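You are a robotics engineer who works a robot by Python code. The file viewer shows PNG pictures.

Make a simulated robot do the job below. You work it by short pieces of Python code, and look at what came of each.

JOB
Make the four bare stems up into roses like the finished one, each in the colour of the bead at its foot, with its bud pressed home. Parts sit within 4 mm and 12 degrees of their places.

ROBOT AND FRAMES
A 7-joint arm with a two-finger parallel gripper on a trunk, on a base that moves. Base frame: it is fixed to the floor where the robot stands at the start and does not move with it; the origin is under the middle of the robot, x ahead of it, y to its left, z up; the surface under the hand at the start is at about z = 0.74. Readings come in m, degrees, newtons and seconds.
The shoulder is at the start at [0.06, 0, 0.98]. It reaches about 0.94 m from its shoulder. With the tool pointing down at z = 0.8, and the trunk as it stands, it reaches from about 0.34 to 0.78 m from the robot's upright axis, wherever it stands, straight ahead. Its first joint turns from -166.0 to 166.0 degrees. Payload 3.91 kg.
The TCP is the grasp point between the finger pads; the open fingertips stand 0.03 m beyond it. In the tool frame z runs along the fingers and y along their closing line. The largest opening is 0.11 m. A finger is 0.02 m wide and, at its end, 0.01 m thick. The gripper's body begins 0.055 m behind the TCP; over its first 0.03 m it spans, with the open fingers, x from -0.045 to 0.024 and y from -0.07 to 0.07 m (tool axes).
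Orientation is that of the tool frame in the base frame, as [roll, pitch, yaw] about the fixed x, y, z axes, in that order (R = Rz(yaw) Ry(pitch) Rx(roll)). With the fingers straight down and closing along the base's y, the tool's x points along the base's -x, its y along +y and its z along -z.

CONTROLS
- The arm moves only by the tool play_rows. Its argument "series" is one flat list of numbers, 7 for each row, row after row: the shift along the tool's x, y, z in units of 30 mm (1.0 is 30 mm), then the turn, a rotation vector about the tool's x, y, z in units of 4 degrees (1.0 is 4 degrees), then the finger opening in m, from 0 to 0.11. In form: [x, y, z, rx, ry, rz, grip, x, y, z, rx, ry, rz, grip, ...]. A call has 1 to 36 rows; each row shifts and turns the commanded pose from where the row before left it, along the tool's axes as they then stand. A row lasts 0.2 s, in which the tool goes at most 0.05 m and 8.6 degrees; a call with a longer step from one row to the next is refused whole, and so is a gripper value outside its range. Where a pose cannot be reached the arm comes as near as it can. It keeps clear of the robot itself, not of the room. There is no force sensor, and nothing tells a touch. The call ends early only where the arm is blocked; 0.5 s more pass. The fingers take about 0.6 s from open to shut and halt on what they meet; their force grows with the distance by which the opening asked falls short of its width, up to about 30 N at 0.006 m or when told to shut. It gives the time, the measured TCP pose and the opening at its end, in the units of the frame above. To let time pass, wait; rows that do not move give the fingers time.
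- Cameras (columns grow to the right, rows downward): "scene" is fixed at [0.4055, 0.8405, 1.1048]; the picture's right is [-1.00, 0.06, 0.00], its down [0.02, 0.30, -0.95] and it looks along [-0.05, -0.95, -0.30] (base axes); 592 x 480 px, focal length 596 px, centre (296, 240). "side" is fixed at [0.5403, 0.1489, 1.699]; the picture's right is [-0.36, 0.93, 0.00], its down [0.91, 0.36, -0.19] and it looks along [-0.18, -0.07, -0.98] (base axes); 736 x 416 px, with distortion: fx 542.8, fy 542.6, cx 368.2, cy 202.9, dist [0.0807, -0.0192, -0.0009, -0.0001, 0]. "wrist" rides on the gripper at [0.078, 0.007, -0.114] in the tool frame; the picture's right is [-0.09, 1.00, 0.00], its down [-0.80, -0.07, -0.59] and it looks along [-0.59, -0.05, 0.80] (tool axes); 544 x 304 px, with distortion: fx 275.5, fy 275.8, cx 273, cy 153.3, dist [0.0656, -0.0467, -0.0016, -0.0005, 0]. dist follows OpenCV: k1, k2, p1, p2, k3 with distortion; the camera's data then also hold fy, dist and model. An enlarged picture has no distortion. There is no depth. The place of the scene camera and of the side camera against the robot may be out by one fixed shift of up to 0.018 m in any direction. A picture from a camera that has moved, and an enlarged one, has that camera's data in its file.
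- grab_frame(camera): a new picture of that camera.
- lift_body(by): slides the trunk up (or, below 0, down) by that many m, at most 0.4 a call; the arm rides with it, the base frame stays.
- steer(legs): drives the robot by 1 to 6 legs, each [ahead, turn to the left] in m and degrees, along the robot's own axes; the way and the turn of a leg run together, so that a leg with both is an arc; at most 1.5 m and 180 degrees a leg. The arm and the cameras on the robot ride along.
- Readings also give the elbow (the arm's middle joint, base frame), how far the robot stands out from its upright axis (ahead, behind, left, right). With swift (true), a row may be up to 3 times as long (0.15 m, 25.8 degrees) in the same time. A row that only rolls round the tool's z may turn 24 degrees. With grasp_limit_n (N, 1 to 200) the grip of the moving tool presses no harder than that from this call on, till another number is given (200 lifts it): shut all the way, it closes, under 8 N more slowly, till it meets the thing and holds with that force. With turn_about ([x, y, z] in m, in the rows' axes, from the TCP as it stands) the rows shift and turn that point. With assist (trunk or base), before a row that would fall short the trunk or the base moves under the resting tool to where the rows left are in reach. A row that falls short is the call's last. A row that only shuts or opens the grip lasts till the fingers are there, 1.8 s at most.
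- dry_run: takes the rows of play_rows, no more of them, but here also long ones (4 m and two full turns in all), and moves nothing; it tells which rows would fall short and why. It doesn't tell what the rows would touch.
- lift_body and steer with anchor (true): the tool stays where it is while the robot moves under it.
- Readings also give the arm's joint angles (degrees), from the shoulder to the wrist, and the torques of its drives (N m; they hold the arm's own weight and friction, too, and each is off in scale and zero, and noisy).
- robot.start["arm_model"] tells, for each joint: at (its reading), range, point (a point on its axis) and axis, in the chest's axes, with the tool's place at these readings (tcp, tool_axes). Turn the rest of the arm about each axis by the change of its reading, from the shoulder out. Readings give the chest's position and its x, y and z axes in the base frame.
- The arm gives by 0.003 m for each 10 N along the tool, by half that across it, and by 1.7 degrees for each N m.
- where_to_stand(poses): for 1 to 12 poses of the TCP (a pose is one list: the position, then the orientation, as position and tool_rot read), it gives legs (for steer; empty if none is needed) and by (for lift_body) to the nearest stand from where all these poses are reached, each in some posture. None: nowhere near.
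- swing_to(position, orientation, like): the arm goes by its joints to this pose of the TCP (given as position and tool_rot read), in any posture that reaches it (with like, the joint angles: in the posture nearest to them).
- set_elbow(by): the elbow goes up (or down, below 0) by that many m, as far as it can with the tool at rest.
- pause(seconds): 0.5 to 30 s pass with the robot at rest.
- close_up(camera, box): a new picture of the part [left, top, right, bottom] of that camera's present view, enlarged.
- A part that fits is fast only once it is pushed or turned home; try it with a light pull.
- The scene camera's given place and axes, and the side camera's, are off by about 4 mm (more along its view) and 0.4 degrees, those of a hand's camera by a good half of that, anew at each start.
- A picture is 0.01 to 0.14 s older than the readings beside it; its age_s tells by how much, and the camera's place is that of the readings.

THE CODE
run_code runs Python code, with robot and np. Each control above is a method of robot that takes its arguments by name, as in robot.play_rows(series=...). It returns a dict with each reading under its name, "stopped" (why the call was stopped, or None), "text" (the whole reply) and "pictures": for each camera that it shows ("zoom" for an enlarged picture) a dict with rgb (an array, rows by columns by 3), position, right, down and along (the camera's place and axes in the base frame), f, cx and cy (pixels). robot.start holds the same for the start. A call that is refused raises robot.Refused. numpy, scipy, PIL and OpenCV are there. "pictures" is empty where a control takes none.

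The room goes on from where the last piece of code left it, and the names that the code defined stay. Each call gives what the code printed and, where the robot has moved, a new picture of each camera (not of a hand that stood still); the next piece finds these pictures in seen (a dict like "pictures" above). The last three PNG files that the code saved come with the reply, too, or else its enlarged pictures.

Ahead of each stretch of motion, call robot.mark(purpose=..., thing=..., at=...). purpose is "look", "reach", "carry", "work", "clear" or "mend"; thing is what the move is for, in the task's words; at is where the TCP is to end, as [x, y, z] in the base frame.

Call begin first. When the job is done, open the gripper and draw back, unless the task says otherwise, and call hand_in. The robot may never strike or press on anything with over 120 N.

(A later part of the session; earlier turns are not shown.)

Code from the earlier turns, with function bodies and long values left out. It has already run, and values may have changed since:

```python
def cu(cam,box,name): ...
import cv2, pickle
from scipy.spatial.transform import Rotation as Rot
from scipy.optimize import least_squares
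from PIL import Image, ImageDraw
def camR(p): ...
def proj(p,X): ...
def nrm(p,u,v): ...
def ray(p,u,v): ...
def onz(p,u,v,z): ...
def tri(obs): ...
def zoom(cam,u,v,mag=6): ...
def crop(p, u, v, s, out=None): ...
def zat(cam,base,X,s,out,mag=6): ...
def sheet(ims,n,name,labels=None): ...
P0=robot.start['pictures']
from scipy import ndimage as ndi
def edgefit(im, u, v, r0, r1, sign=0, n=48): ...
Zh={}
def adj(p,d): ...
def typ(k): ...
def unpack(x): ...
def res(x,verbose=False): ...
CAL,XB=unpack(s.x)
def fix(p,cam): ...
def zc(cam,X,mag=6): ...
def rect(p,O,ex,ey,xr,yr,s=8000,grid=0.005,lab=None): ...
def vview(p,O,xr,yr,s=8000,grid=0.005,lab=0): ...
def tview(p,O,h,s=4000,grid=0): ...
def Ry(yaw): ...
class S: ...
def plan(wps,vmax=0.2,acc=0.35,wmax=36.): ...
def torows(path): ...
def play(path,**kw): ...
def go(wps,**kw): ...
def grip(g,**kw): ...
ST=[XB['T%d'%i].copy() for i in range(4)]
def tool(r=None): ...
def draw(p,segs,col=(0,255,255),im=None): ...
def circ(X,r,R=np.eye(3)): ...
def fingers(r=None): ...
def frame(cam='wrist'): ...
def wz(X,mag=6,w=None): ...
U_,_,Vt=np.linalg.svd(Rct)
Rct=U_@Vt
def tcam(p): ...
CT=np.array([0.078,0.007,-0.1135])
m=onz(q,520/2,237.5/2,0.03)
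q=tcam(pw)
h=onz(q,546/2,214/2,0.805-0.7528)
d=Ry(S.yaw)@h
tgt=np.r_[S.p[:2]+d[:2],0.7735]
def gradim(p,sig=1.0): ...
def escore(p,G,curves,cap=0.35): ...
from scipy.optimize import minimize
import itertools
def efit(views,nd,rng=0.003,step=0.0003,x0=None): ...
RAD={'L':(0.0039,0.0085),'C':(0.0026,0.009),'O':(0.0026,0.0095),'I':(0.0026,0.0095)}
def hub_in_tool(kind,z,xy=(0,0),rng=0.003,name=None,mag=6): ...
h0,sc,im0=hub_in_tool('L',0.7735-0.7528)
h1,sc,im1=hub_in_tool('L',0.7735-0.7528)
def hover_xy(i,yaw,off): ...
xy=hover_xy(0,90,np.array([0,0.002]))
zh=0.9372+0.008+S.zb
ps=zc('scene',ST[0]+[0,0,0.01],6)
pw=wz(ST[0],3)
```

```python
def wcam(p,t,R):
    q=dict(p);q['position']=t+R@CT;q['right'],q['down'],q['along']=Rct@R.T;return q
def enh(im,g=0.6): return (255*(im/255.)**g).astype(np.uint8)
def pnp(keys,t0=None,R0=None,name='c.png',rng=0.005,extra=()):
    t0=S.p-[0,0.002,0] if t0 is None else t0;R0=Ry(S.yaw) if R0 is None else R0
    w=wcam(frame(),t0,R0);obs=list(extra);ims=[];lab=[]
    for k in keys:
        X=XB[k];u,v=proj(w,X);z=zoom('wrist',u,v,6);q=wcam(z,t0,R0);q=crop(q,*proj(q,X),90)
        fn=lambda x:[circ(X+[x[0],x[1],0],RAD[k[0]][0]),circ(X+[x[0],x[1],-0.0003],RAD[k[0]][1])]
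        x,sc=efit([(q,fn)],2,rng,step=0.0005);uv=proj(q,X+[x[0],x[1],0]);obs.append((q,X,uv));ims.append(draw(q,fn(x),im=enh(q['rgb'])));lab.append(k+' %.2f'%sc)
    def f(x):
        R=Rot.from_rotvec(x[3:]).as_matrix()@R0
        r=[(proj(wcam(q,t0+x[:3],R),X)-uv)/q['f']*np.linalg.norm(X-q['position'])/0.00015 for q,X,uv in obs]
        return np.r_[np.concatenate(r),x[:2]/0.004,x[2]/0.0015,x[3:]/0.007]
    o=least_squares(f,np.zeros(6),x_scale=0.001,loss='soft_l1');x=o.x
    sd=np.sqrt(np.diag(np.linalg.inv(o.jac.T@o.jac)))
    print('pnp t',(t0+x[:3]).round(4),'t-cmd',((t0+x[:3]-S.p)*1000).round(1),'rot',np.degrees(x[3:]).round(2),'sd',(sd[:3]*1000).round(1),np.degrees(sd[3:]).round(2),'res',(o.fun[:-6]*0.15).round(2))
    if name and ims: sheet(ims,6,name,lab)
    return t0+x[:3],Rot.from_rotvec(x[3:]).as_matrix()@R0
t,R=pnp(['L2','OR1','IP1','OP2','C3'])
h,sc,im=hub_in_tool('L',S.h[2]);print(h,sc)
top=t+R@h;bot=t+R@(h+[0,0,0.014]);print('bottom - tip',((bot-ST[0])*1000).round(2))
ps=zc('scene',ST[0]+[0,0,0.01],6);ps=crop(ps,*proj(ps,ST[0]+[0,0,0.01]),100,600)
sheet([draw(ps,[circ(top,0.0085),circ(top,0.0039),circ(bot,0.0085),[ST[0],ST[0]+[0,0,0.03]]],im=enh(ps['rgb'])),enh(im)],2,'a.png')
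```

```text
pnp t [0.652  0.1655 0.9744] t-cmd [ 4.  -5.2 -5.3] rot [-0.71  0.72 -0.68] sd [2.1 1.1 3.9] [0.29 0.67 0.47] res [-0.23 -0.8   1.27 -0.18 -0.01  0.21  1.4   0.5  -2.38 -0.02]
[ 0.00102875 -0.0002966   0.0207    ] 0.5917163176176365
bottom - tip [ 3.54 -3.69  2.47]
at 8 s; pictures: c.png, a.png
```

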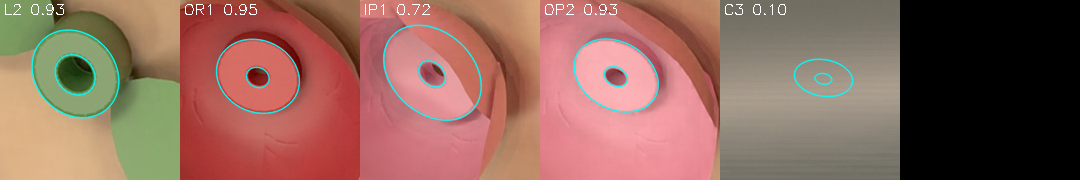

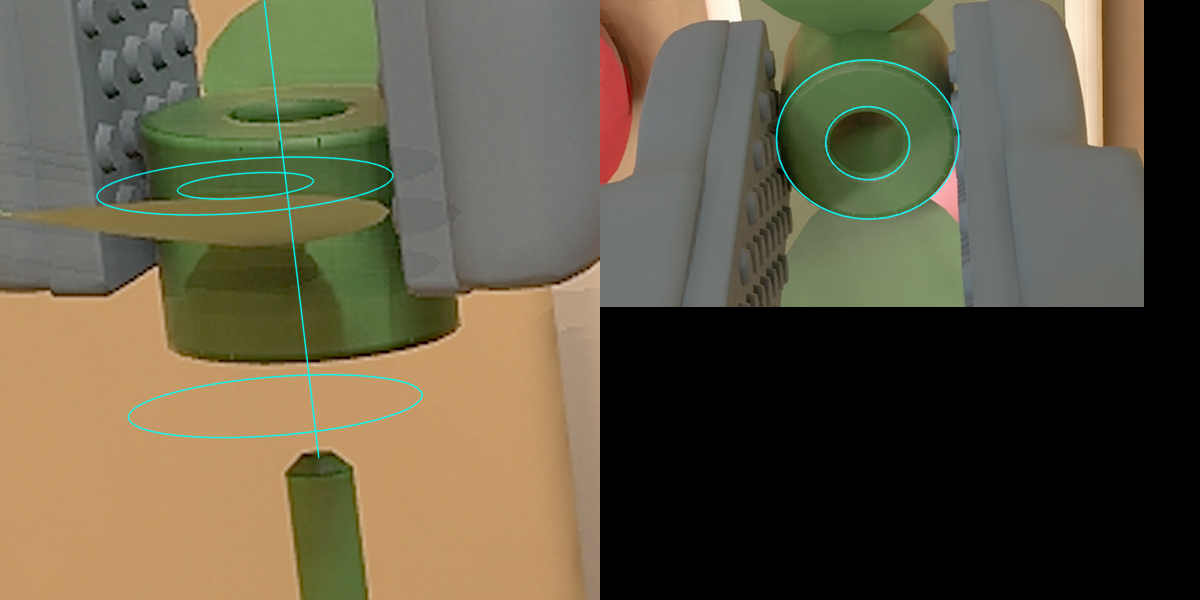

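```python
def wobs(keys,t0,R0,rng=0.005,minsc=0.65):
    w=wcam(frame(),t0,R0);obs=[];ims=[];lab=[]
    for k in keys:
        X=XB[k];u,v=proj(w,X)
        if not(8<u<536 and 8<v<200) or (X-w['position'])@w['along']<0.05: continue
        z=zoom('wrist',u,v,6);q=wcam(z,t0,R0);q=crop(q,*proj(q,X),110 if q['f']/np.linalg.norm(X-q['position'])<6000 else 150)
        fn=lambda x:[circ(X+[x[0],x[1],0],RAD[k[0]][0]),circ(X+[x[0],x[1],-0.0003],RAD[k[0]][1])]
        x,sc=efit([(q,fn)],2,rng,step=0.0005);uv=proj(q,X+[x[0],x[1],0])
        ims.append(cv2.resize(draw(q,fn(x),im=enh(q['rgb'])),(160,160),interpolation=cv2.INTER_AREA));lab.append(k+' %.2f'%sc)
        if sc>minsc: obs.append((q,X,uv))
    return obs,ims,lab
def solve(obs,sobs=(),t0=None,R0=None,sz=0.0015):
    t0=S.p-[0,0.002,0] if t0 is None else t0;R0=Ry(S.yaw) if R0 is None else R0
    def f(x):
        R=Rot.from_rotvec(x[3:]).as_matrix()@R0;t=t0+x[:3]
        r=[(proj(wcam(q,t,R),X)-uv)/q['f']*np.linalg.norm(X-q['position'])/0.00015 for q,X,uv in obs]
        r+=[(proj(q,t+R@h)-uv)/q['f']*np.linalg.norm(t-q['position'])/0.00015 for q,h,uv in sobs]
        return np.r_[np.concatenate(r),x[:2]/0.004,x[2]/sz,x[3:]/0.007]
    o=least_squares(f,np.zeros(6),x_scale=0.001,loss='soft_l1');x=o.x
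    sd=np.sqrt(np.diag(np.linalg.inv(o.jac.T@o.jac)))
    print('pnp t',(t0+x[:3]).round(4),'t-cmd',((t0+x[:3]-S.p)*1000).round(1),'rot',np.degrees(x[3:]).round(2),'sd',(sd[:3]*1000).round(1),np.degrees(sd[3:]).round(2),'res',(o.fun[:-6]*0.15).round(2))
    return t0+x[:3],Rot.from_rotvec(x[3:]).as_matrix()@R0
obs,ims,lab=wobs(['L2','OR1','IP1','OP2'],S.p-[0,.002,0],Ry(90))
t,R=solve(obs);print('bottom - tip',((t+R@(h+[0,0,0.014])-ST[0])*1000).round(2))
t,R=solve(obs,[(ps,h,(288,110))]);print('bottom - tip',((t+R@(h+[0,0,0.014])-ST[0])*1000).round(2))
Bd=np.r_[ST[0][:2],0.803]
w=wcam(frame(),t,R);q=wcam(zoom('wrist',*proj(w,Bd),4),t,R)
Image.fromarray(draw(q,[circ(Bd,0.0138),circ(Bd-[0,0,0.006],0.0138)],im=enh(q['rgb']))).save('a.png')
w=frame();print(Rot.from_matrix(camR(w).T@Rct).as_euler('xyz',degrees=True), w['position']-camR(w).T@Rct@CT-S.p)
```

```text
pnp t [0.6499 0.168  0.9788] t-cmd [ 1.8 -2.8 -0.9] rot [-0.6  -0.02  0.14] sd [0.8 0.9 0.9] [0.22 0.19 0.08] res [ 0.01 -0.05 -0.04 -0.03  0.06  0.02 -0.03  0.04]
bottom - tip [ 1.86 -1.17  6.82]
pnp t [0.6478 0.1677 0.9796] t-cmd [-0.3 -3.  -0.1] rot [-0.52 -0.48  0.22] sd [0.5 1.3 0.3] [0.24 0.11 0.13] res [ 0.32 -0.17  0.06 -0.06 -0.01  0.03 -0.2   0.24 -0.07 -0.01]
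bottom - tip [-0.01 -1.38  7.67]
[179.73398012   0.29476888  90.04254969] [-0.00357841 -0.00162494  0.00077236]
at 8 s; pictures: a.png
```

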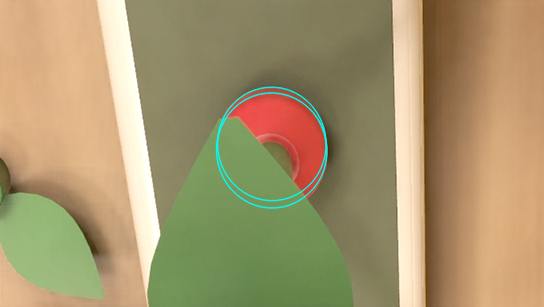

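```python
ims=[]
for i in range(4):
    O=np.r_[ST[i][:2],0.8135];p1=zc('scene',O);p1=crop(p1,*proj(p1,O-[0,0,0.008]),90,360)
    ims.append(draw(p1,[circ(O,0.0069),circ(O-[0,0,0.0075],0.014),circ(O-[0,0,0.016],0.014)],im=enh(p1['rgb'])))
for i in range(4):
    O=np.r_[ST[i][:2],0.8135];p1=adj(Zh[i,0.102,'side'],CAL['side'])
    ims.append(cv2.resize(draw(p1,[circ(O,0.0069),circ(O-[0,0,0.0075],0.014)],im=enh(p1['rgb'])),(360,360)))
sheet(ims,4,'a.png')
O=np.r_[ST[0][:2],0.8135]
w=wcam(frame(),t,R);qb=wcam(zoom('wrist',*proj(w,O),6),t,R);qb=crop(qb,*proj(qb,O),110,660)
Image.fromarray(draw(qb,[circ(O,0.0069),circ(O-[0,0,0.0075],0.014),circ(O-[0,0,0.016],0.014)],im=enh(qb['rgb']))).save('b.png')
```

```text
at 8 s; pictures: a.png, b.png
```

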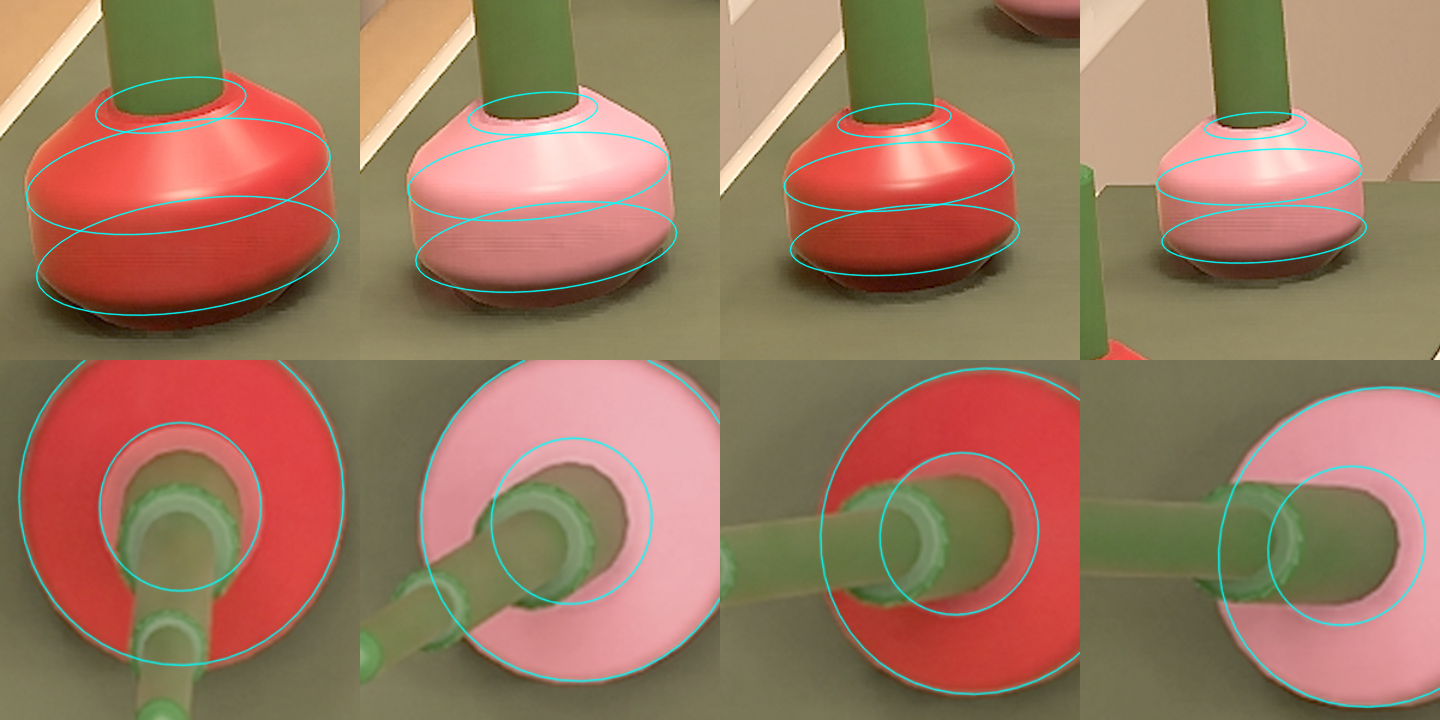

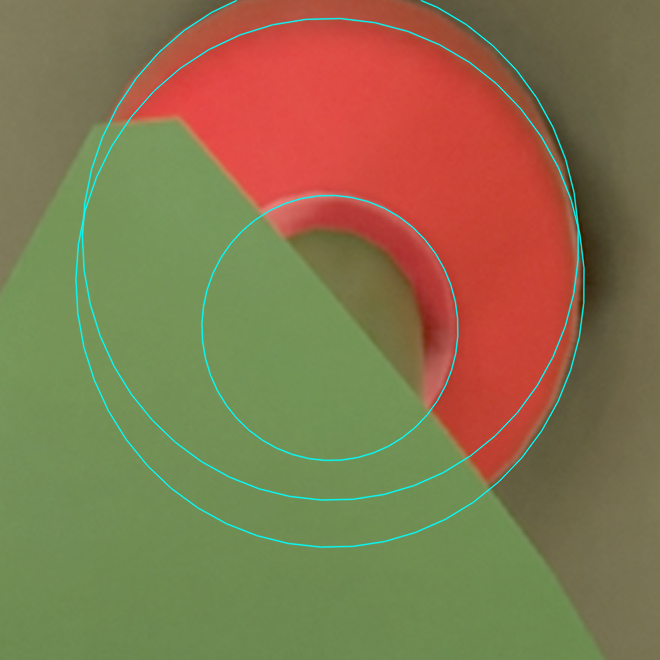

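```python
for i in range(4): XB['D%d'%i]=np.r_[ST[i][:2],0.8140]
RAD['D']=(0.0052,0.0069)
o2=obs+[(qb,XB['D0'],(325,323))]
t,R=solve(o2);print('bottom - tip',((t+R@(h+[0,0,0.014])-ST[0])*1000).round(2))
t,R=solve(o2,[(ps,h,(288,110))]);print('bottom - tip',((t+R@(h+[0,0,0.014])-ST[0])*1000).round(2))
VIEWS=[dict(obs=o2,sobs=[(ps,h,(288,110))],cmd=S.p.copy(),yaw=S.yaw,r=S.r)]
```

```text
pnp t [0.6486 0.1667 0.9795] t-cmd [ 0.5 -4.1 -0.2] rot [-0.33 -0.32  0.1 ] sd [0.6 0.5 0.8] [0.13 0.16 0.07] res [ 0.16 -0.31  0.05 -0.07  0.03  0.   -0.12  0.27 -0.13  0.07]
bottom - tip [ 0.7  -2.31  7.57]
pnp t [0.6482 0.1666 0.9794] t-cmd [ 0.1 -4.2 -0.3] rot [-0.32 -0.39  0.11] sd [0.2 0.4 0.2] [0.12 0.06 0.06] res [ 0.19 -0.33  0.09 -0.04 -0.04  0.02 -0.16  0.36  0.05  0.01 -0.1  -0.03]
bottom - tip [ 0.36 -2.38  7.48]
at 8 s; pictures: none, as the robot has not moved
```

```python
xy=S.p[:2]+[-0.0004,0.0022]
go([dict(p=[*xy,S.p[2]-0.003],r=0.002,v=0.02),dict(p=[*xy,0.9372-0.024+S.zb],v=0.035)])
def look(i,z,mag=6,name='a.png',dz=0.0):
    O=np.r_[ST[i][:2],z]
    ps=zc('scene',O,mag);ps=crop(ps,*proj(ps,O),150,600)
    w=tcam(frame());q=tcam(zoom('wrist',*proj(w,S.h+[0,0,dz]),6));q=crop(q,*proj(q,S.h+[0,0,dz]),150,600)
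    sheet([enh(ps['rgb'],0.75),enh(q['rgb'])],2,name);return ps,q
ps,q=look(0,0.925)
```

```text
t=9.9 rows=6 cmd=[0.6477 0.1729 0.9477] yaw=90.0 read-cmd=[-0.3  1.5 -0.2] rot=[179.7, 0.3, 90.1] gap=0.0163 chest=[0.0005, -0.0002, 0.9803] stopped=None
at 10 s; pictures: scene, wrist, side, a.png
```

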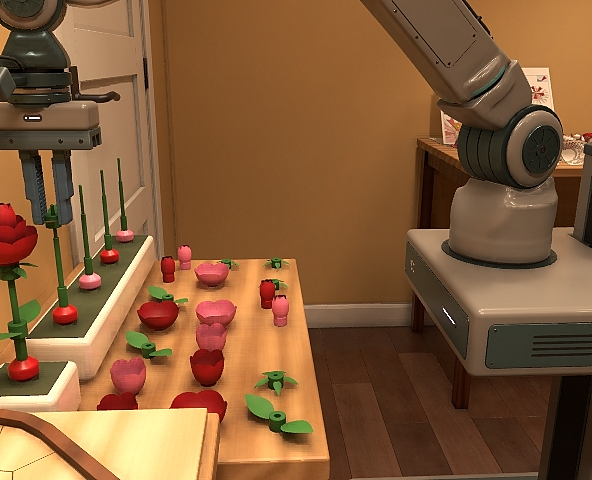

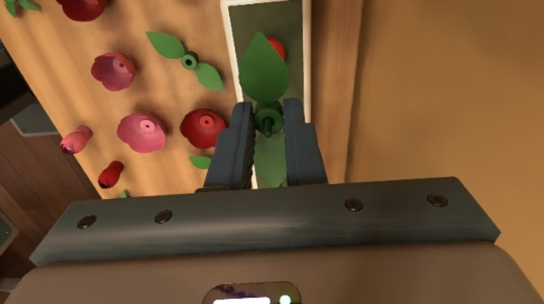

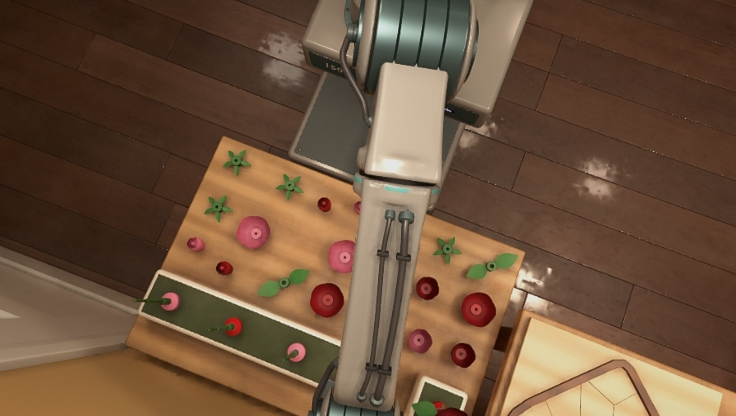

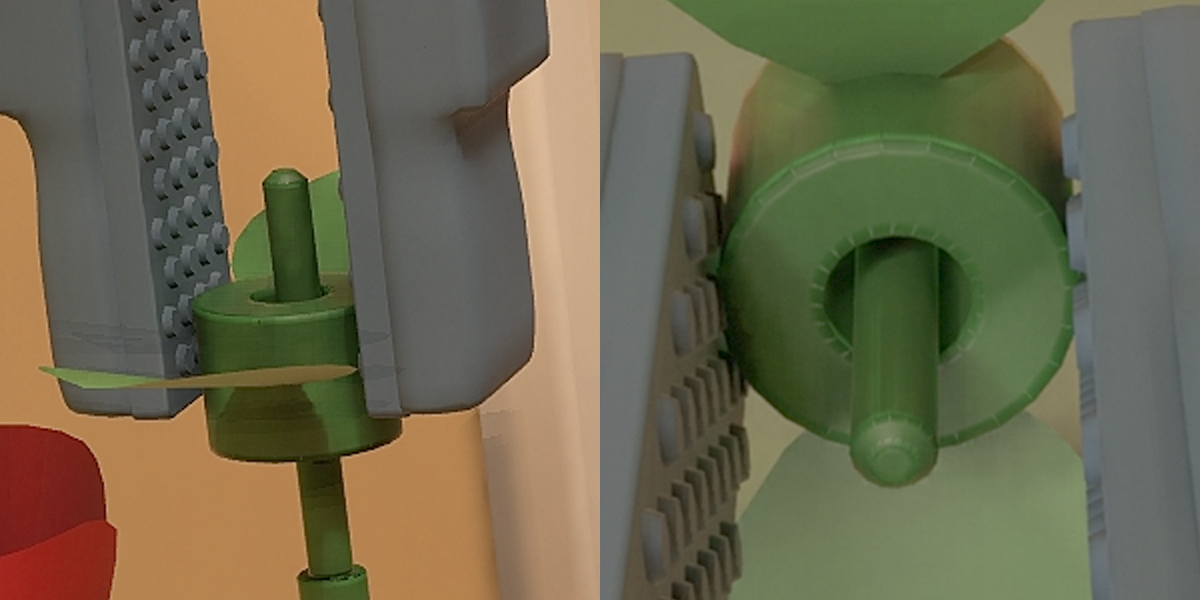

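```python
def rel(ps,q,s_a,s_b,w_a,w_b,zb,Xa):
    """a: stem point (world Xa), b: point on held part at tool depth zb. Returns b-a in the base frame."""
    R=Rot.from_euler('xyz',S.r['tool_rot'],degrees=True).as_matrix()
    hb=onz(q,*w_b,zb);Xa=np.array(Xa)
    off=proj(ps,Xa)-np.array(s_a)
    def f(d):
        e1=(proj(ps,Xa+d)-off-s_b)/ps['f']*np.linalg.norm(Xa-ps['position'])
        e2=(proj(q,hb-R.T@d)-w_a)/q['f']*0.155
        return np.r_[e1,e2]*1000
    o=least_squares(f,np.zeros(3),x_scale=0.001);print('rel mm',(o.x*1000).round(2),'res',o.fun.round(2),'hb',hb.round(4));return o.x
d=rel(ps,q,(285,171),(291,293),(294,457),(298,298),S.h[2],ST[0])
```

```text
rel mm [  0.24   1.45 -11.32] res [ 0.02 -0.01 -0.02  0.02] hb [ 0.0012 -0.0004  0.0207]
at 10 s; pictures: none, as the robot has not moved
```

```python
def Rr(): return Rot.from_euler('xyz',S.r['tool_rot'],degrees=True).as_matrix()
obs,ims,lab=wobs(['L2','OR1','OP2','D0'],S.p-[0,.003,0],Rr());sheet(ims,6,'c.png',lab)
w=wcam(q,S.p,Rr())
h=np.array([0.0012,-0.0004,0.0207])
t,R=solve(obs+[(w,ST[0],(294,457))],[(ps,h,(291,293))]);print('top - tip',((t+R@h-ST[0])*1000).round(2))
VIEWS.append(dict(obs=obs+[(w,ST[0],(294,457))],sobs=[(ps,h,(291,293))],cmd=S.p.copy(),yaw=S.yaw,r=S.r))
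print(proj(ps,ST[0]))
AM=robot.start['arm_model']
def fk(r):
    qd=np.radians(np.array(r['joint angles'])-AM['at']);p=np.array(AM['tcp']);A=np.array(AM['tool_axes']).T
    for j in range(6,-1,-1):
        Q=Rot.from_rotvec(np.array(AM['axis'][j])*qd[j]).as_matrix();o=np.array(AM['point'][j]);p=o+Q@(p-o);A=Q@A
    C=np.array(r['chest axes']).T
    return np.array(r['chest position'])+C@p,C@A
for v in VIEWS: print(((fk(v['r'])[0]-v['cmd'])*1000).round(1),v['r']['joint angles'],v['r']['elbow'],v['r']['joint torques'])
w=frame();print(w['position']-camR(w).T@Rct@CT-S.p)
```

```text
pnp t [0.6483 0.1703 0.9468] t-cmd [ 0.6 -2.6 -0.9] rot [-0.4  -0.42  0.09] sd [0.1 0.2 0.2] [0.1  0.09 0.17] res [ 0.2  -0.26  0.07 -0.04 -0.16  0.52 -0.    0.02 -0.08 -0.02]
top - tip [  0.24   1.6  -11.12]
[284.82122456 172.55277243]
[-0.6 -0.9  0.4] [-21.7, 38.7, -9.5, 69.1, 5.9, 72.6, 102.5] [0.3097, 0.0941, 1.2528] [-0.37, -21.54, -1.77, -7.54, -0.15, -0.17, 0.14]
[-0.5  1.2  0.4] [-22.1, 40.2, -9.3, 71.8, 6.1, 68.4, 102.5] [0.3164, 0.0979, 1.2468] [-0.44, -20.77, -1.64, -7.46, -0.04, -0.2, 0.15]
[-0.00247401  0.00024292  0.00090615]
at 10 s; pictures: c.png
```

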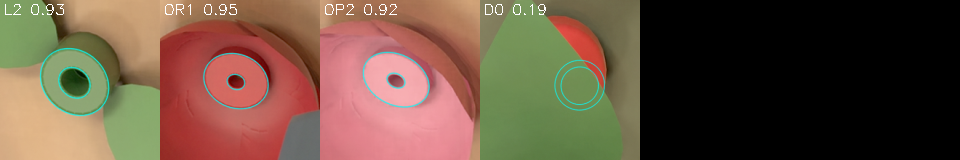

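```python
xy=S.p[:2]+[-0.0002,-0.0015]
go([dict(p=[*xy,S.p[2]-0.010],v=0.03)])
print(S.r['joint angles'],((fk(S.r)[0]-S.p)*1000).round(1),S.r['joint torques'])
ps,q=look(0,0.92,dz=-0.008)
```

```text
t=10.6 rows=2 cmd=[0.6475 0.1714 0.9377] yaw=90.0 read-cmd=[-1.1  0.2  0.4] rot=[179.7, 0.3, 90.1] gap=0.0163 chest=[0.0007, -0.0001, 0.9803] stopped=None
[-21.9, 40.5, -9.3, 73.0, 6.3, 66.8, 102.2] [-0.1  0.3  0.1] [-0.23, -20.96, -1.7, -7.85, -0.13, -0.05, 0.2]
at 11 s; pictures: scene, wrist, side, a.png
```

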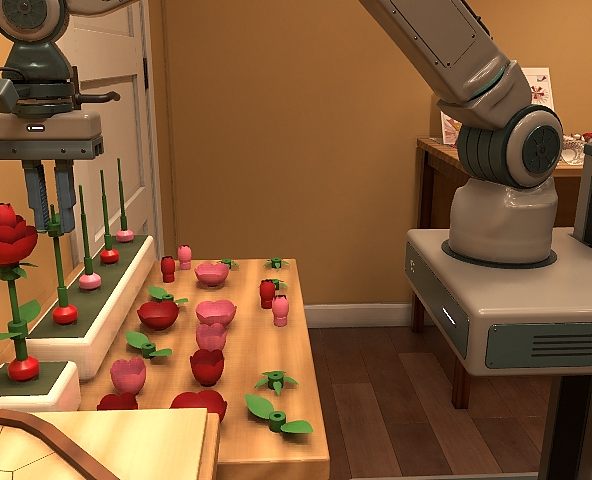

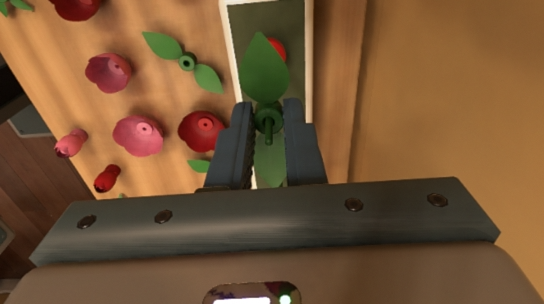

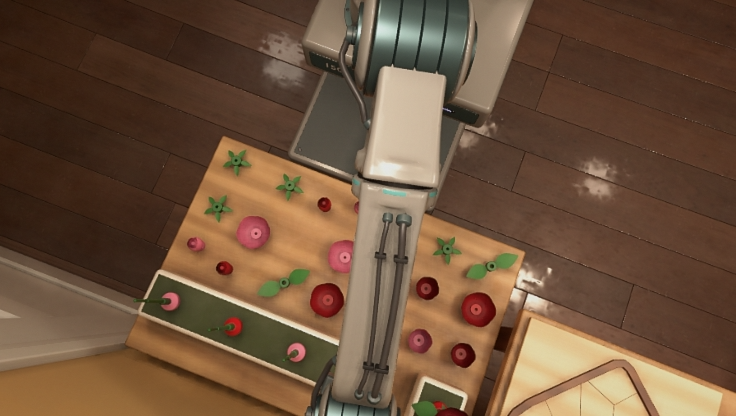

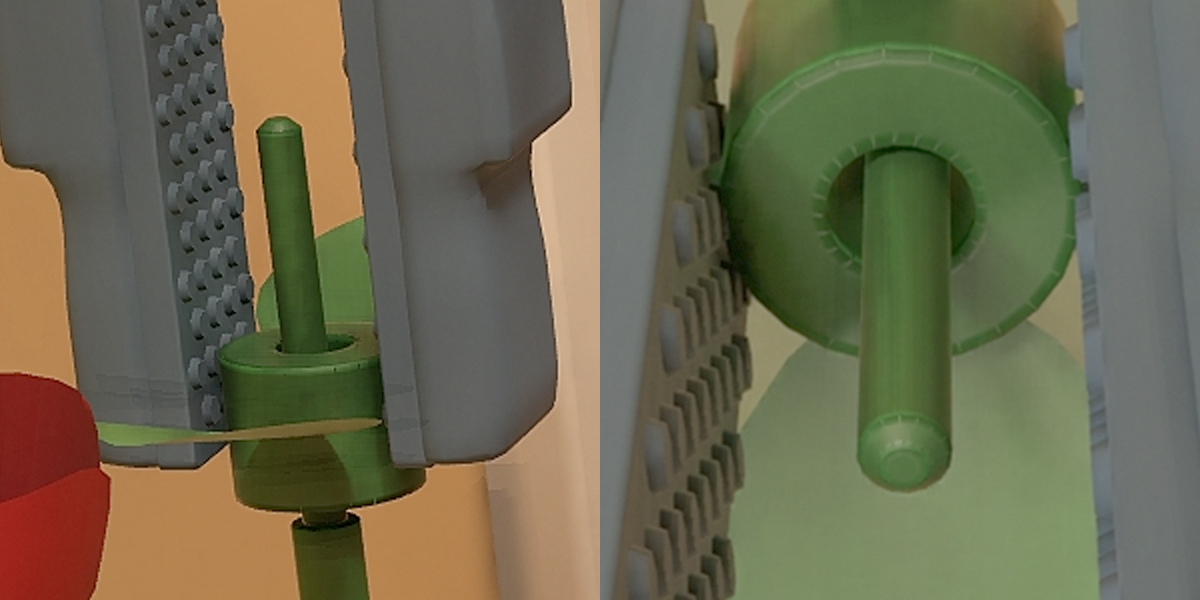

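```python
d=rel(ps,q,(280,120),(315,344),(304,464),(300,207),S.h[2],ST[0])
w=frame();print(w['position']-camR(w).T@Rct@CT-S.p)
```

```text
rel mm [ -0.48  -0.58 -21.81] res [-0.09  0.05  0.08 -0.06] hb [ 0.0012 -0.0004  0.0207]
[-0.002329   -0.00045793  0.00014076]
at 11 s; pictures: none, as the robot has not moved
```

```python
O=np.r_[ST[0][:2],0.98];p1=zc('scene',O,5)
Image.fromarray(enh(vview(p1,O,(-.05,.05),(-.03,.04),s=8000,lab=0.98))).save('a.png')
```

```text
at 11 s; pictures: a.png
```

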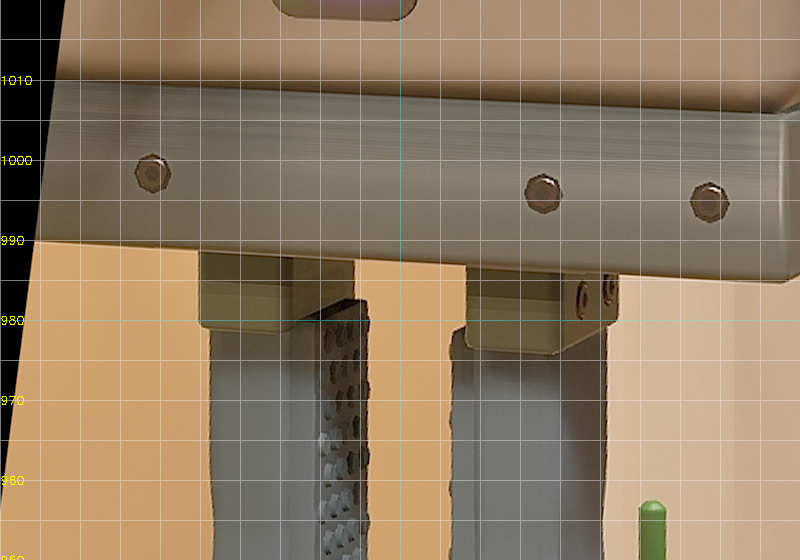

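```python
xy=S.p[:2]+[0.0003,0.0003]
go([dict(p=[*xy,S.p[2]-0.008],v=0.025,r=0.003),dict(p=[*xy,0.887],v=0.05)])
print(S.r['joint angles'],((fk(S.r)[0]-S.p)*1000).round(1),S.r['joint torques'])
ps,q=look(0,0.86,dz=0)
```

```text
t=12.4 rows=7 cmd=[0.6478 0.1717 0.887 ] yaw=90.0 read-cmd=[-1.2  0.9 -1.1] rot=[-180.0, 0.1, 90.1] gap=0.0163 chest=[0.0006, -0.0001, 0.9803] stopped=None
[-21.7, 43.7, -9.0, 76.0, 7.0, 60.9, 101.7] [-0.  -0.6 -0.6] [0.11, -21.58, -2.02, -6.96, -0.09, -0.07, 0.11]
at 12 s; pictures: scene, wrist, side, a.png
```

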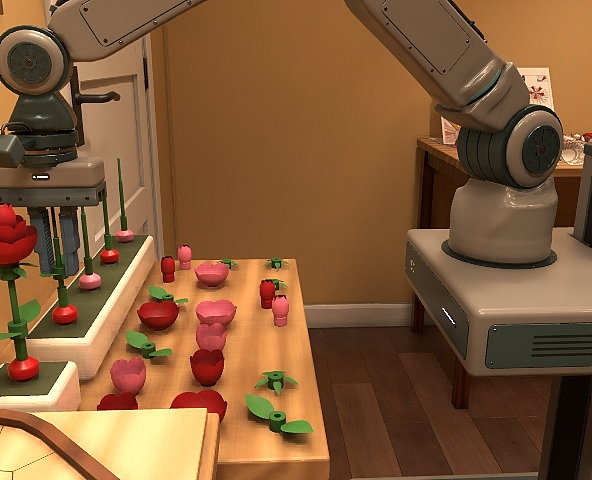

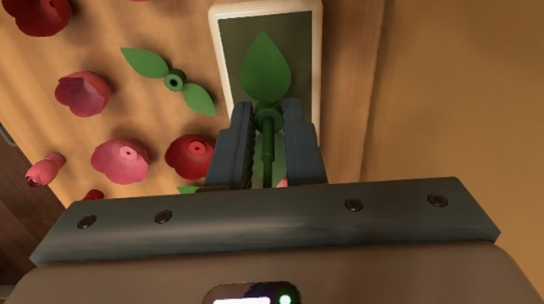

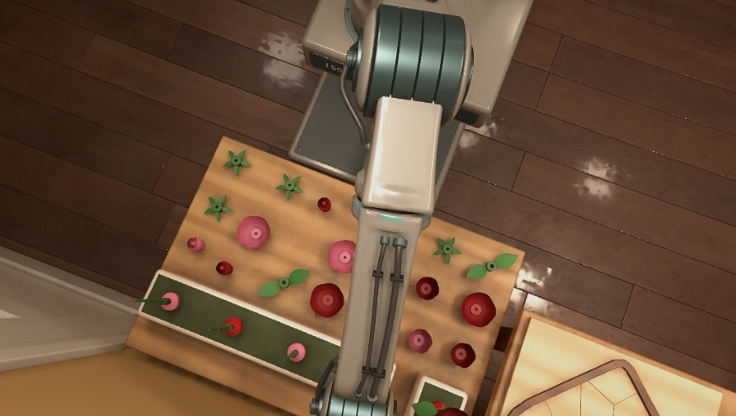

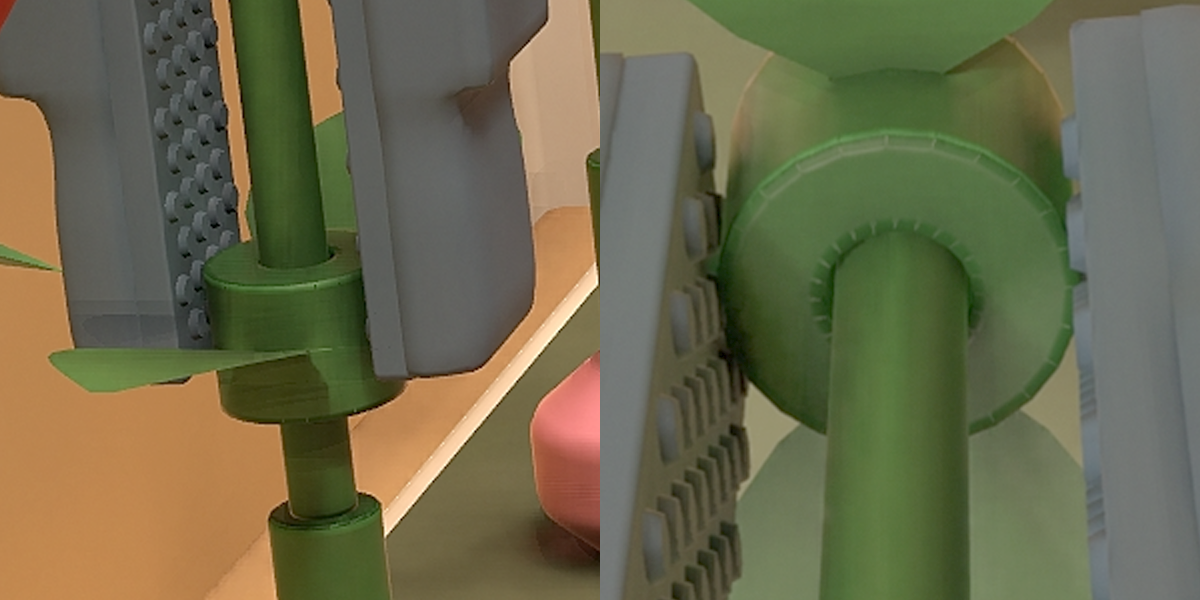

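```python
OFF=np.array([-0.0006,0.0032])
def reach(k,yaw,z,g,zup,zpre=0.05):
    xy=XB[k][:2]+OFF
    return [dict(p=[*S.p[:2],zup],r=0.02),dict(p=[*xy,z+zpre+0.03],yaw=yaw,g=g,r=0.05),dict(p=[*xy,z+0.02],r=0.01),dict(p=[*xy,z],v=0.08)]
robot.mark(purpose='clear',thing='leaves',at=[float(S.p[0]),float(S.p[1]),0.995])
grip(0.030)
pa=plan(reach('L4',133.3,0.7735,0.032,0.997));print(pa.round(3))
ps,q=look(0,0.85)
```

```text
t=13.1 rows=1 cmd=[0.6478 0.1717 0.887 ] yaw=90.0 read-cmd=[-0.6  0.1 -1.2] rot=[-180.0, 0.1, 90.1] gap=0.03 chest=[0.0006, -0.0001, 0.9803] stopped=None
[[6.48000e-01 1.72000e-01 8.94000e-01 9.00000e+01 3.00000e-02]
 [6.48000e-01 1.72000e-01 9.15000e-01 9.00000e+01 3.00000e-02]
 [6.48000e-01 1.72000e-01 9.47000e-01 9.00000e+01 3.00000e-02]
 [6.48000e-01 1.72000e-01 9.76000e-01 9.00000e+01 3.00000e-02]
 [6.39000e-01 1.77000e-01 9.91000e-01 9.14750e+01 3.00000e-02]
 [6.21000e-01 1.87000e-01 9.82000e-01 9.46700e+01 3.00000e-02]
 [5.94000e-01 2.03000e-01 9.66000e-01 9.93340e+01 3.00000e-02]
 [5.65000e-01 2.20000e-01 9.49000e-01 1.04500e+02 3.10000e-02]
 [5.35000e-01 2.38000e-01 9.32000e-01 1.09666e+02 3.10000e-02]
 [5.06000e-01 2.55000e-01 9.15000e-01 1.14832e+02 3.10000e-02]
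 [4.76000e-01 2.72000e-01 8.98000e-01 1.19998e+02 3.10000e-02]
 [4.47000e-01 2.89000e-01 8.80000e-01 1.25159e+02 3.20000e-02]
 [4.22000e-01 3.04000e-01 8.64000e-01 1.29591e+02 3.20000e-02]
 [4.03000e-01 3.15000e-01 8.39000e-01 1.32818e+02 3.20000e-02]
 [4.00000e-01 3.17000e-01 8.12000e-01 1.33300e+02 3.20000e-02]
 [4.00000e-01 3.17000e-01 7.96000e-01 1.33300e+02 3.20000e-02]
 [4.00000e-01 3.17000e-01 7.81000e-01 1.33300e+02 3.20000e-02]
 [4.00000e-01 3.17000e-01 7.74000e-01 1.33300e+02 3.20000e-02]]
at 13 s; pictures: scene, wrist, side, a.png
```

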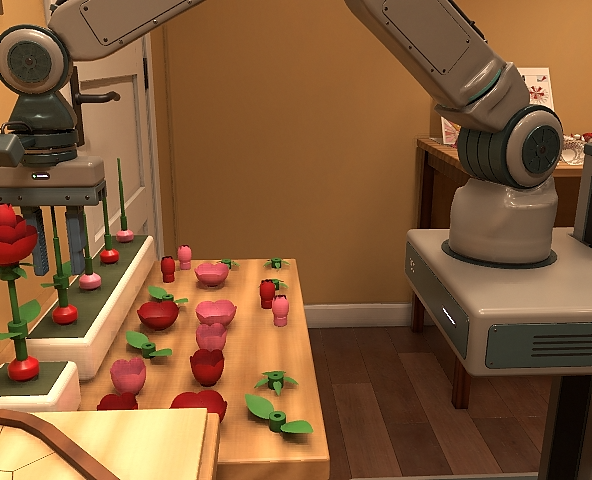

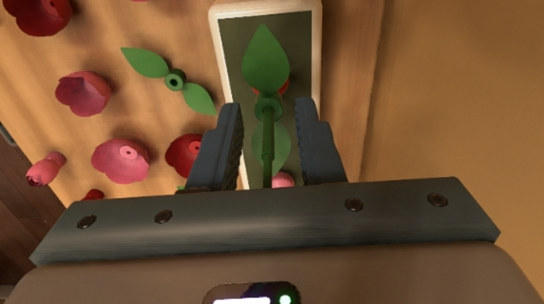

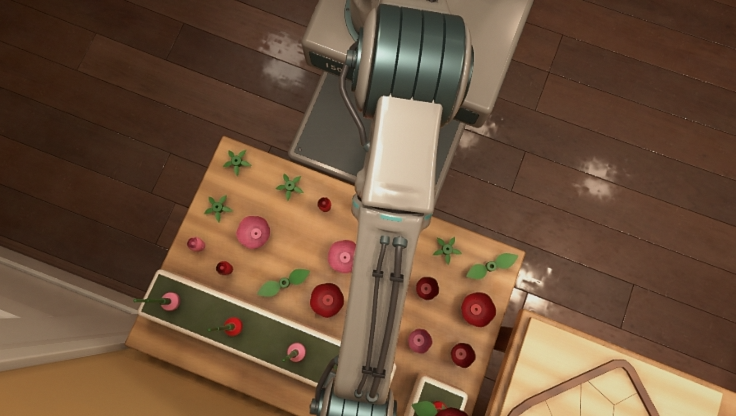

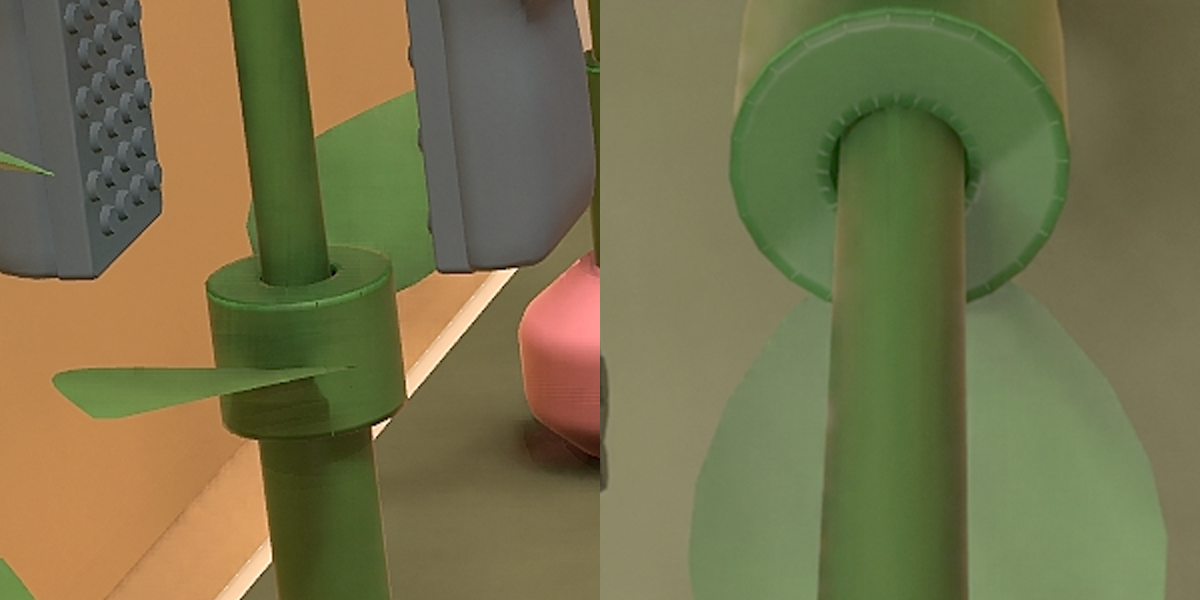

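```python
def run_reach(pa,thing):
    robot.mark(purpose='reach',thing=thing,at=[float(a) for a in pa[-1,:3]]);play(pa)
run_reach(pa,'leaves')
h0,sc,im0=hub_in_tool('L',0.7735-0.7528,rng=0.005);print(h0,sc)
ps=zc('scene',S.p-[0,0,0.025],6);sheet([crop(ps,*proj(ps,S.p-[0,0,0.025]),200,307)['rgb'],enh(im0)[:,118:425]],2,'a.png')
```

```text
t=17.1 rows=18 cmd=[0.4004 0.3166 0.7735] yaw=133.3 read-cmd=[-1.1 -1.4 -1. ] rot=[180.0, 0.0, 133.3] gap=0.0313 chest=[0.0006, -0.0, 0.9805] stopped=None
[-0.0012161   0.00070793  0.0207    ] 0.5705466795042726
at 17 s; pictures: scene, wrist, side, a.png
```

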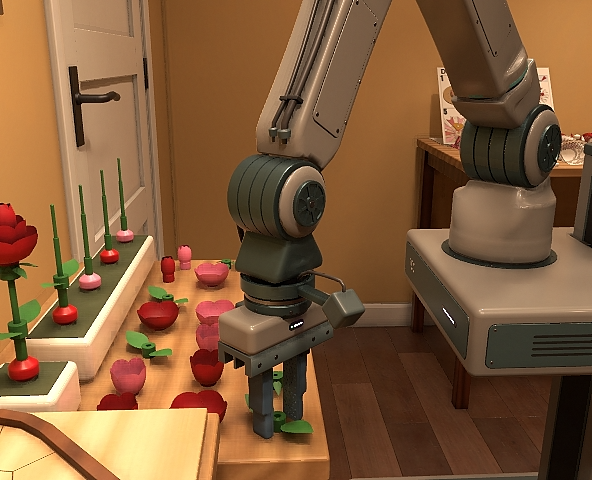

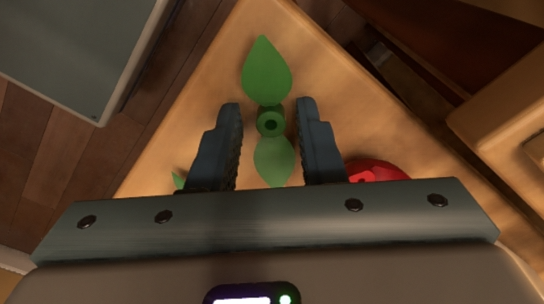

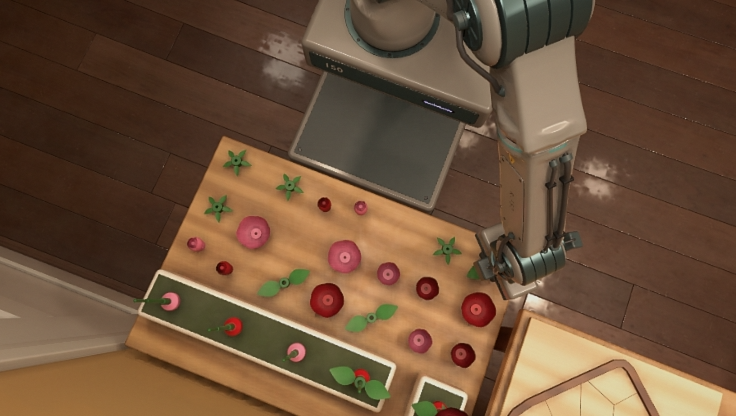

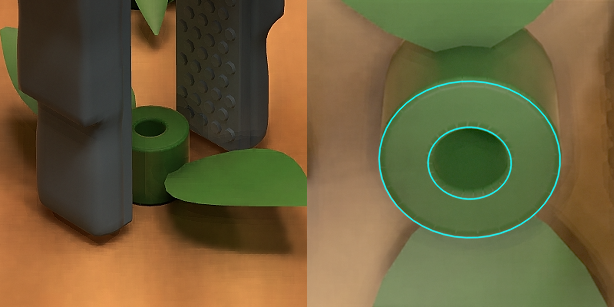

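```python
def est():  # mean of the robot's own estimates of the TCP
    w=frame();c=w['position']-camR(w).T@Rct@np.array([0.078,0.007,-0.1135])
    return (np.array(S.r['position'])+fk(S.r)[0]+c)/3
def pick(kind,ztop,f=12):
    grip(0.0,grasp_limit_n=f);z=est()[2]-0.0006
    S.h,sc,S.im=hub_in_tool(kind,z-ztop,rng=0.004);S.zb=z-0.739;print('in hand',S.h.round(4),round(sc,2),'zb',round(S.zb,4))
def carry(i,yaw,thing,zend,gap=0.005,zclear=0.9372+0.016,off=None,xmid=0.57):
    off=OFF if off is None else off
    xy=hover_xy(i,yaw,off);zh=0.9372+gap+S.zb+0.001;zc_=zclear+S.zb
    robot.mark(purpose='carry',thing=thing,at=[float(xy[0]),float(xy[1]),float(zend)])
    p0=S.p.copy();a=np.r_[p0[:2],p0[2]+0.075]
    fr=np.clip((xmid-p0[0])/(xy[0]-p0[0]),0.0,0.7);m=p0[:2]+(xy-p0[:2])*fr
    wps=[dict(p=a,r=0.04),dict(p=[*m,zc_+0.003],yaw=S.yaw+(yaw-S.yaw)*max(fr,0.5),r=0.05),dict(p=[*xy,zc_+0.003],yaw=yaw,r=0.012),dict(p=[*xy,zh],v=0.04)]
    return plan(wps)
def cyl(p,X,r,h,h0=0.0008,arc=70):
    d=p['position']-X;a0=np.arctan2(d[1],d[0]);a=a0+np.radians(np.linspace(-arc,arc,25))
    o=[X+np.stack([(r-.0002)*np.cos(a),(r-.0002)*np.sin(a),0*a+0.0001],1)]
    for s in(1,-1):
        e=X+r*np.array([np.cos(a0+s*np.pi/2),np.sin(a0+s*np.pi/2),0]);o.append(e+np.linspace(h0,h,15)[:,None]*[0,0,1])
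    return o
def scene_fit(Xb,r,h,extra=None,rng=0.003):
    ps=zc('scene',Xb,6);ps=crop(ps,*proj(ps,Xb+[0,0,0.002]),110)
    d=Xb-ps['position'];ex=np.cross(d,[0,0,1]);ex/=np.linalg.norm(ex)
    X=lambda x:Xb+ex*x[0]+[0,0,x[1]]
    fn=lambda x:cyl(ps,X(x),r,h)+(extra(X(x)) if extra else [])
    x,sc=efit([(ps,fn)],2,rng,step=0.0003)
    big=crop(ps,110,110,110,440)
    return ps,proj(ps,X(x)),sc,big,fn(x)
def measure(i,keys,r,h,dzb,extra=None,name='a.png',usewrist=True):
    """offset of the held part's bottom centre from the tip of stem i"""
    R0=Rr();t0=est()+BR;hb=S.h+[0,0,dzb]
    ps,uv,sc,big,cv=scene_fit(t0+R0@hb,r,h,extra)
    print('by readings',((t0+R0@hb-ST[i])*1000).round(2),'scene score',round(sc,2))
    obs,ims,lab=wobs(keys,t0,R0)
    t,R=solve2(obs,[(ps,hb,uv)],t0,R0);d=t+R@hb-ST[i];print('OFFSET mm',(d*1000).round(2),' t-est',((t-est())*1000).round(1))
    VIEWS.append(dict(obs=obs,sobs=[(ps,hb,uv)],cmd=S.p.copy(),yaw=S.yaw,r=S.r,est=est()))
    im=draw(big,cv,im=enh(big['rgb'],0.75));im=draw(big,[[ST[i],ST[i]+[0,0,0.025]]],(255,255,0),im)
    can=np.zeros((440,440+320,3),np.uint8);can[:,:440]=im
    for j,(m,l) in enumerate(list(zip(ims,lab))[:6]):
        m=cv2.resize(m,(146,146));cv2.putText(m,l,(3,14),0,0.5,(255,255,255),1);can[j//2*146:j//2*146+146,440+j%2*146:440+j%2*146+146]=m
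    Image.fromarray(can).save(name);return d
def solve2(obs,sobs,t0,R0,st=0.0012):
    def f(x):
        R=Rot.from_rotvec(x[3:]).as_matrix()@R0;t=t0+x[:3]
        r=[(proj(wcam(q,t,R),X)-uv)/q['f']*np.linalg.norm(X-q['position'])/0.0002 for q,X,uv in obs]
        r+=[(proj(q,t+R@h)-uv)/q['f']*np.linalg.norm(t-q['position'])/0.00015 for q,h,uv in sobs]
        return np.r_[np.concatenate(r),x[:3]/st,x[3:]/0.002]
    o=least_squares(f,np.zeros(6),x_scale=0.001,loss='soft_l1');x=o.x
    sd=np.sqrt(np.diag(np.linalg.inv(o.jac.T@o.jac)))
    print('  t-cmd',((t0+x[:3]-S.p)*1000).round(1),'rot',np.degrees(x[3:]).round(2),'sd',(sd[:3]*1000).round(1),'res',(o.fun[:-6]*0.2).round(2))
    return t0+x[:3],Rot.from_rotvec(x[3:]).as_matrix()@R0
BR=np.array([0.0012,-0.0033,-0.0009])
pick('L',0.7528)
pa=carry(1,90,'leaves',0.887);print(pa[:,:4].round(3).tolist());play(pa)
hole=lambda X:[circ(X+[0,0,0.014],0.0039)]
d=measure(1,['L1','OR1','OP2','OP1','D1'],0.0085,0.004,0.0138,hole)
```

```text
t=18.3 rows=1 cmd=[0.4004 0.3166 0.7735] yaw=133.3 read-cmd=[-0.9 -1.6 -1. ] rot=[180.0, 0.1, 133.3] gap=0.0162 chest=[0.0005, -0.0001, 0.9805] stopped=None
in hand [ 0.0001 -0.0004  0.0194] 0.54 zb 0.0332
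[[0.4, 0.317, 0.781, 133.3], [0.4, 0.317, 0.802, 133.3], [0.403, 0.314, 0.832, 132.874], [0.414, 0.303, 0.857, 130.923], [0.432, 0.284, 0.875, 127.768], [0.455, 0.261, 0.894, 123.682], [0.479, 0.237, 0.914, 119.537], [0.503, 0.213, 0.933, 115.393], [0.526, 0.188, 0.953, 111.248], [0.548, 0.166, 0.971, 107.39], [0.57, 0.143, 0.983, 103.513], [0.594, 0.12, 0.989, 99.43], [0.618, 0.095, 0.989, 95.193], [0.636, 0.076, 0.989, 91.955], [0.647, 0.066, 0.984, 90.153], [0.648, 0.065, 0.976, 90.0]]
t=22.0 rows=16 cmd=[0.6476 0.065  0.9764] yaw=90.0 read-cmd=[0.1 0.2 0.1] rot=[180.0, -0.1, 90.4] gap=0.0162 chest=[0.0005, -0.0002, 0.9805] stopped=None
by readings [0.91 0.3  5.18] scene score 0.89
  t-cmd [ 1.1 -3.  -1.4] rot [-0.05 -0.14  0.04] sd [0.2 0.5 0.2] res [ 0.24  0.   -0.01 -0.05 -0.04 -0.15  0.03  0.47 -0.11 -0.03]
OFFSET mm [0.61 0.25 4.58]  t-est [ 0.8 -3.3 -1.5]
at 22 s; pictures: scene, wrist, side, a.png
```

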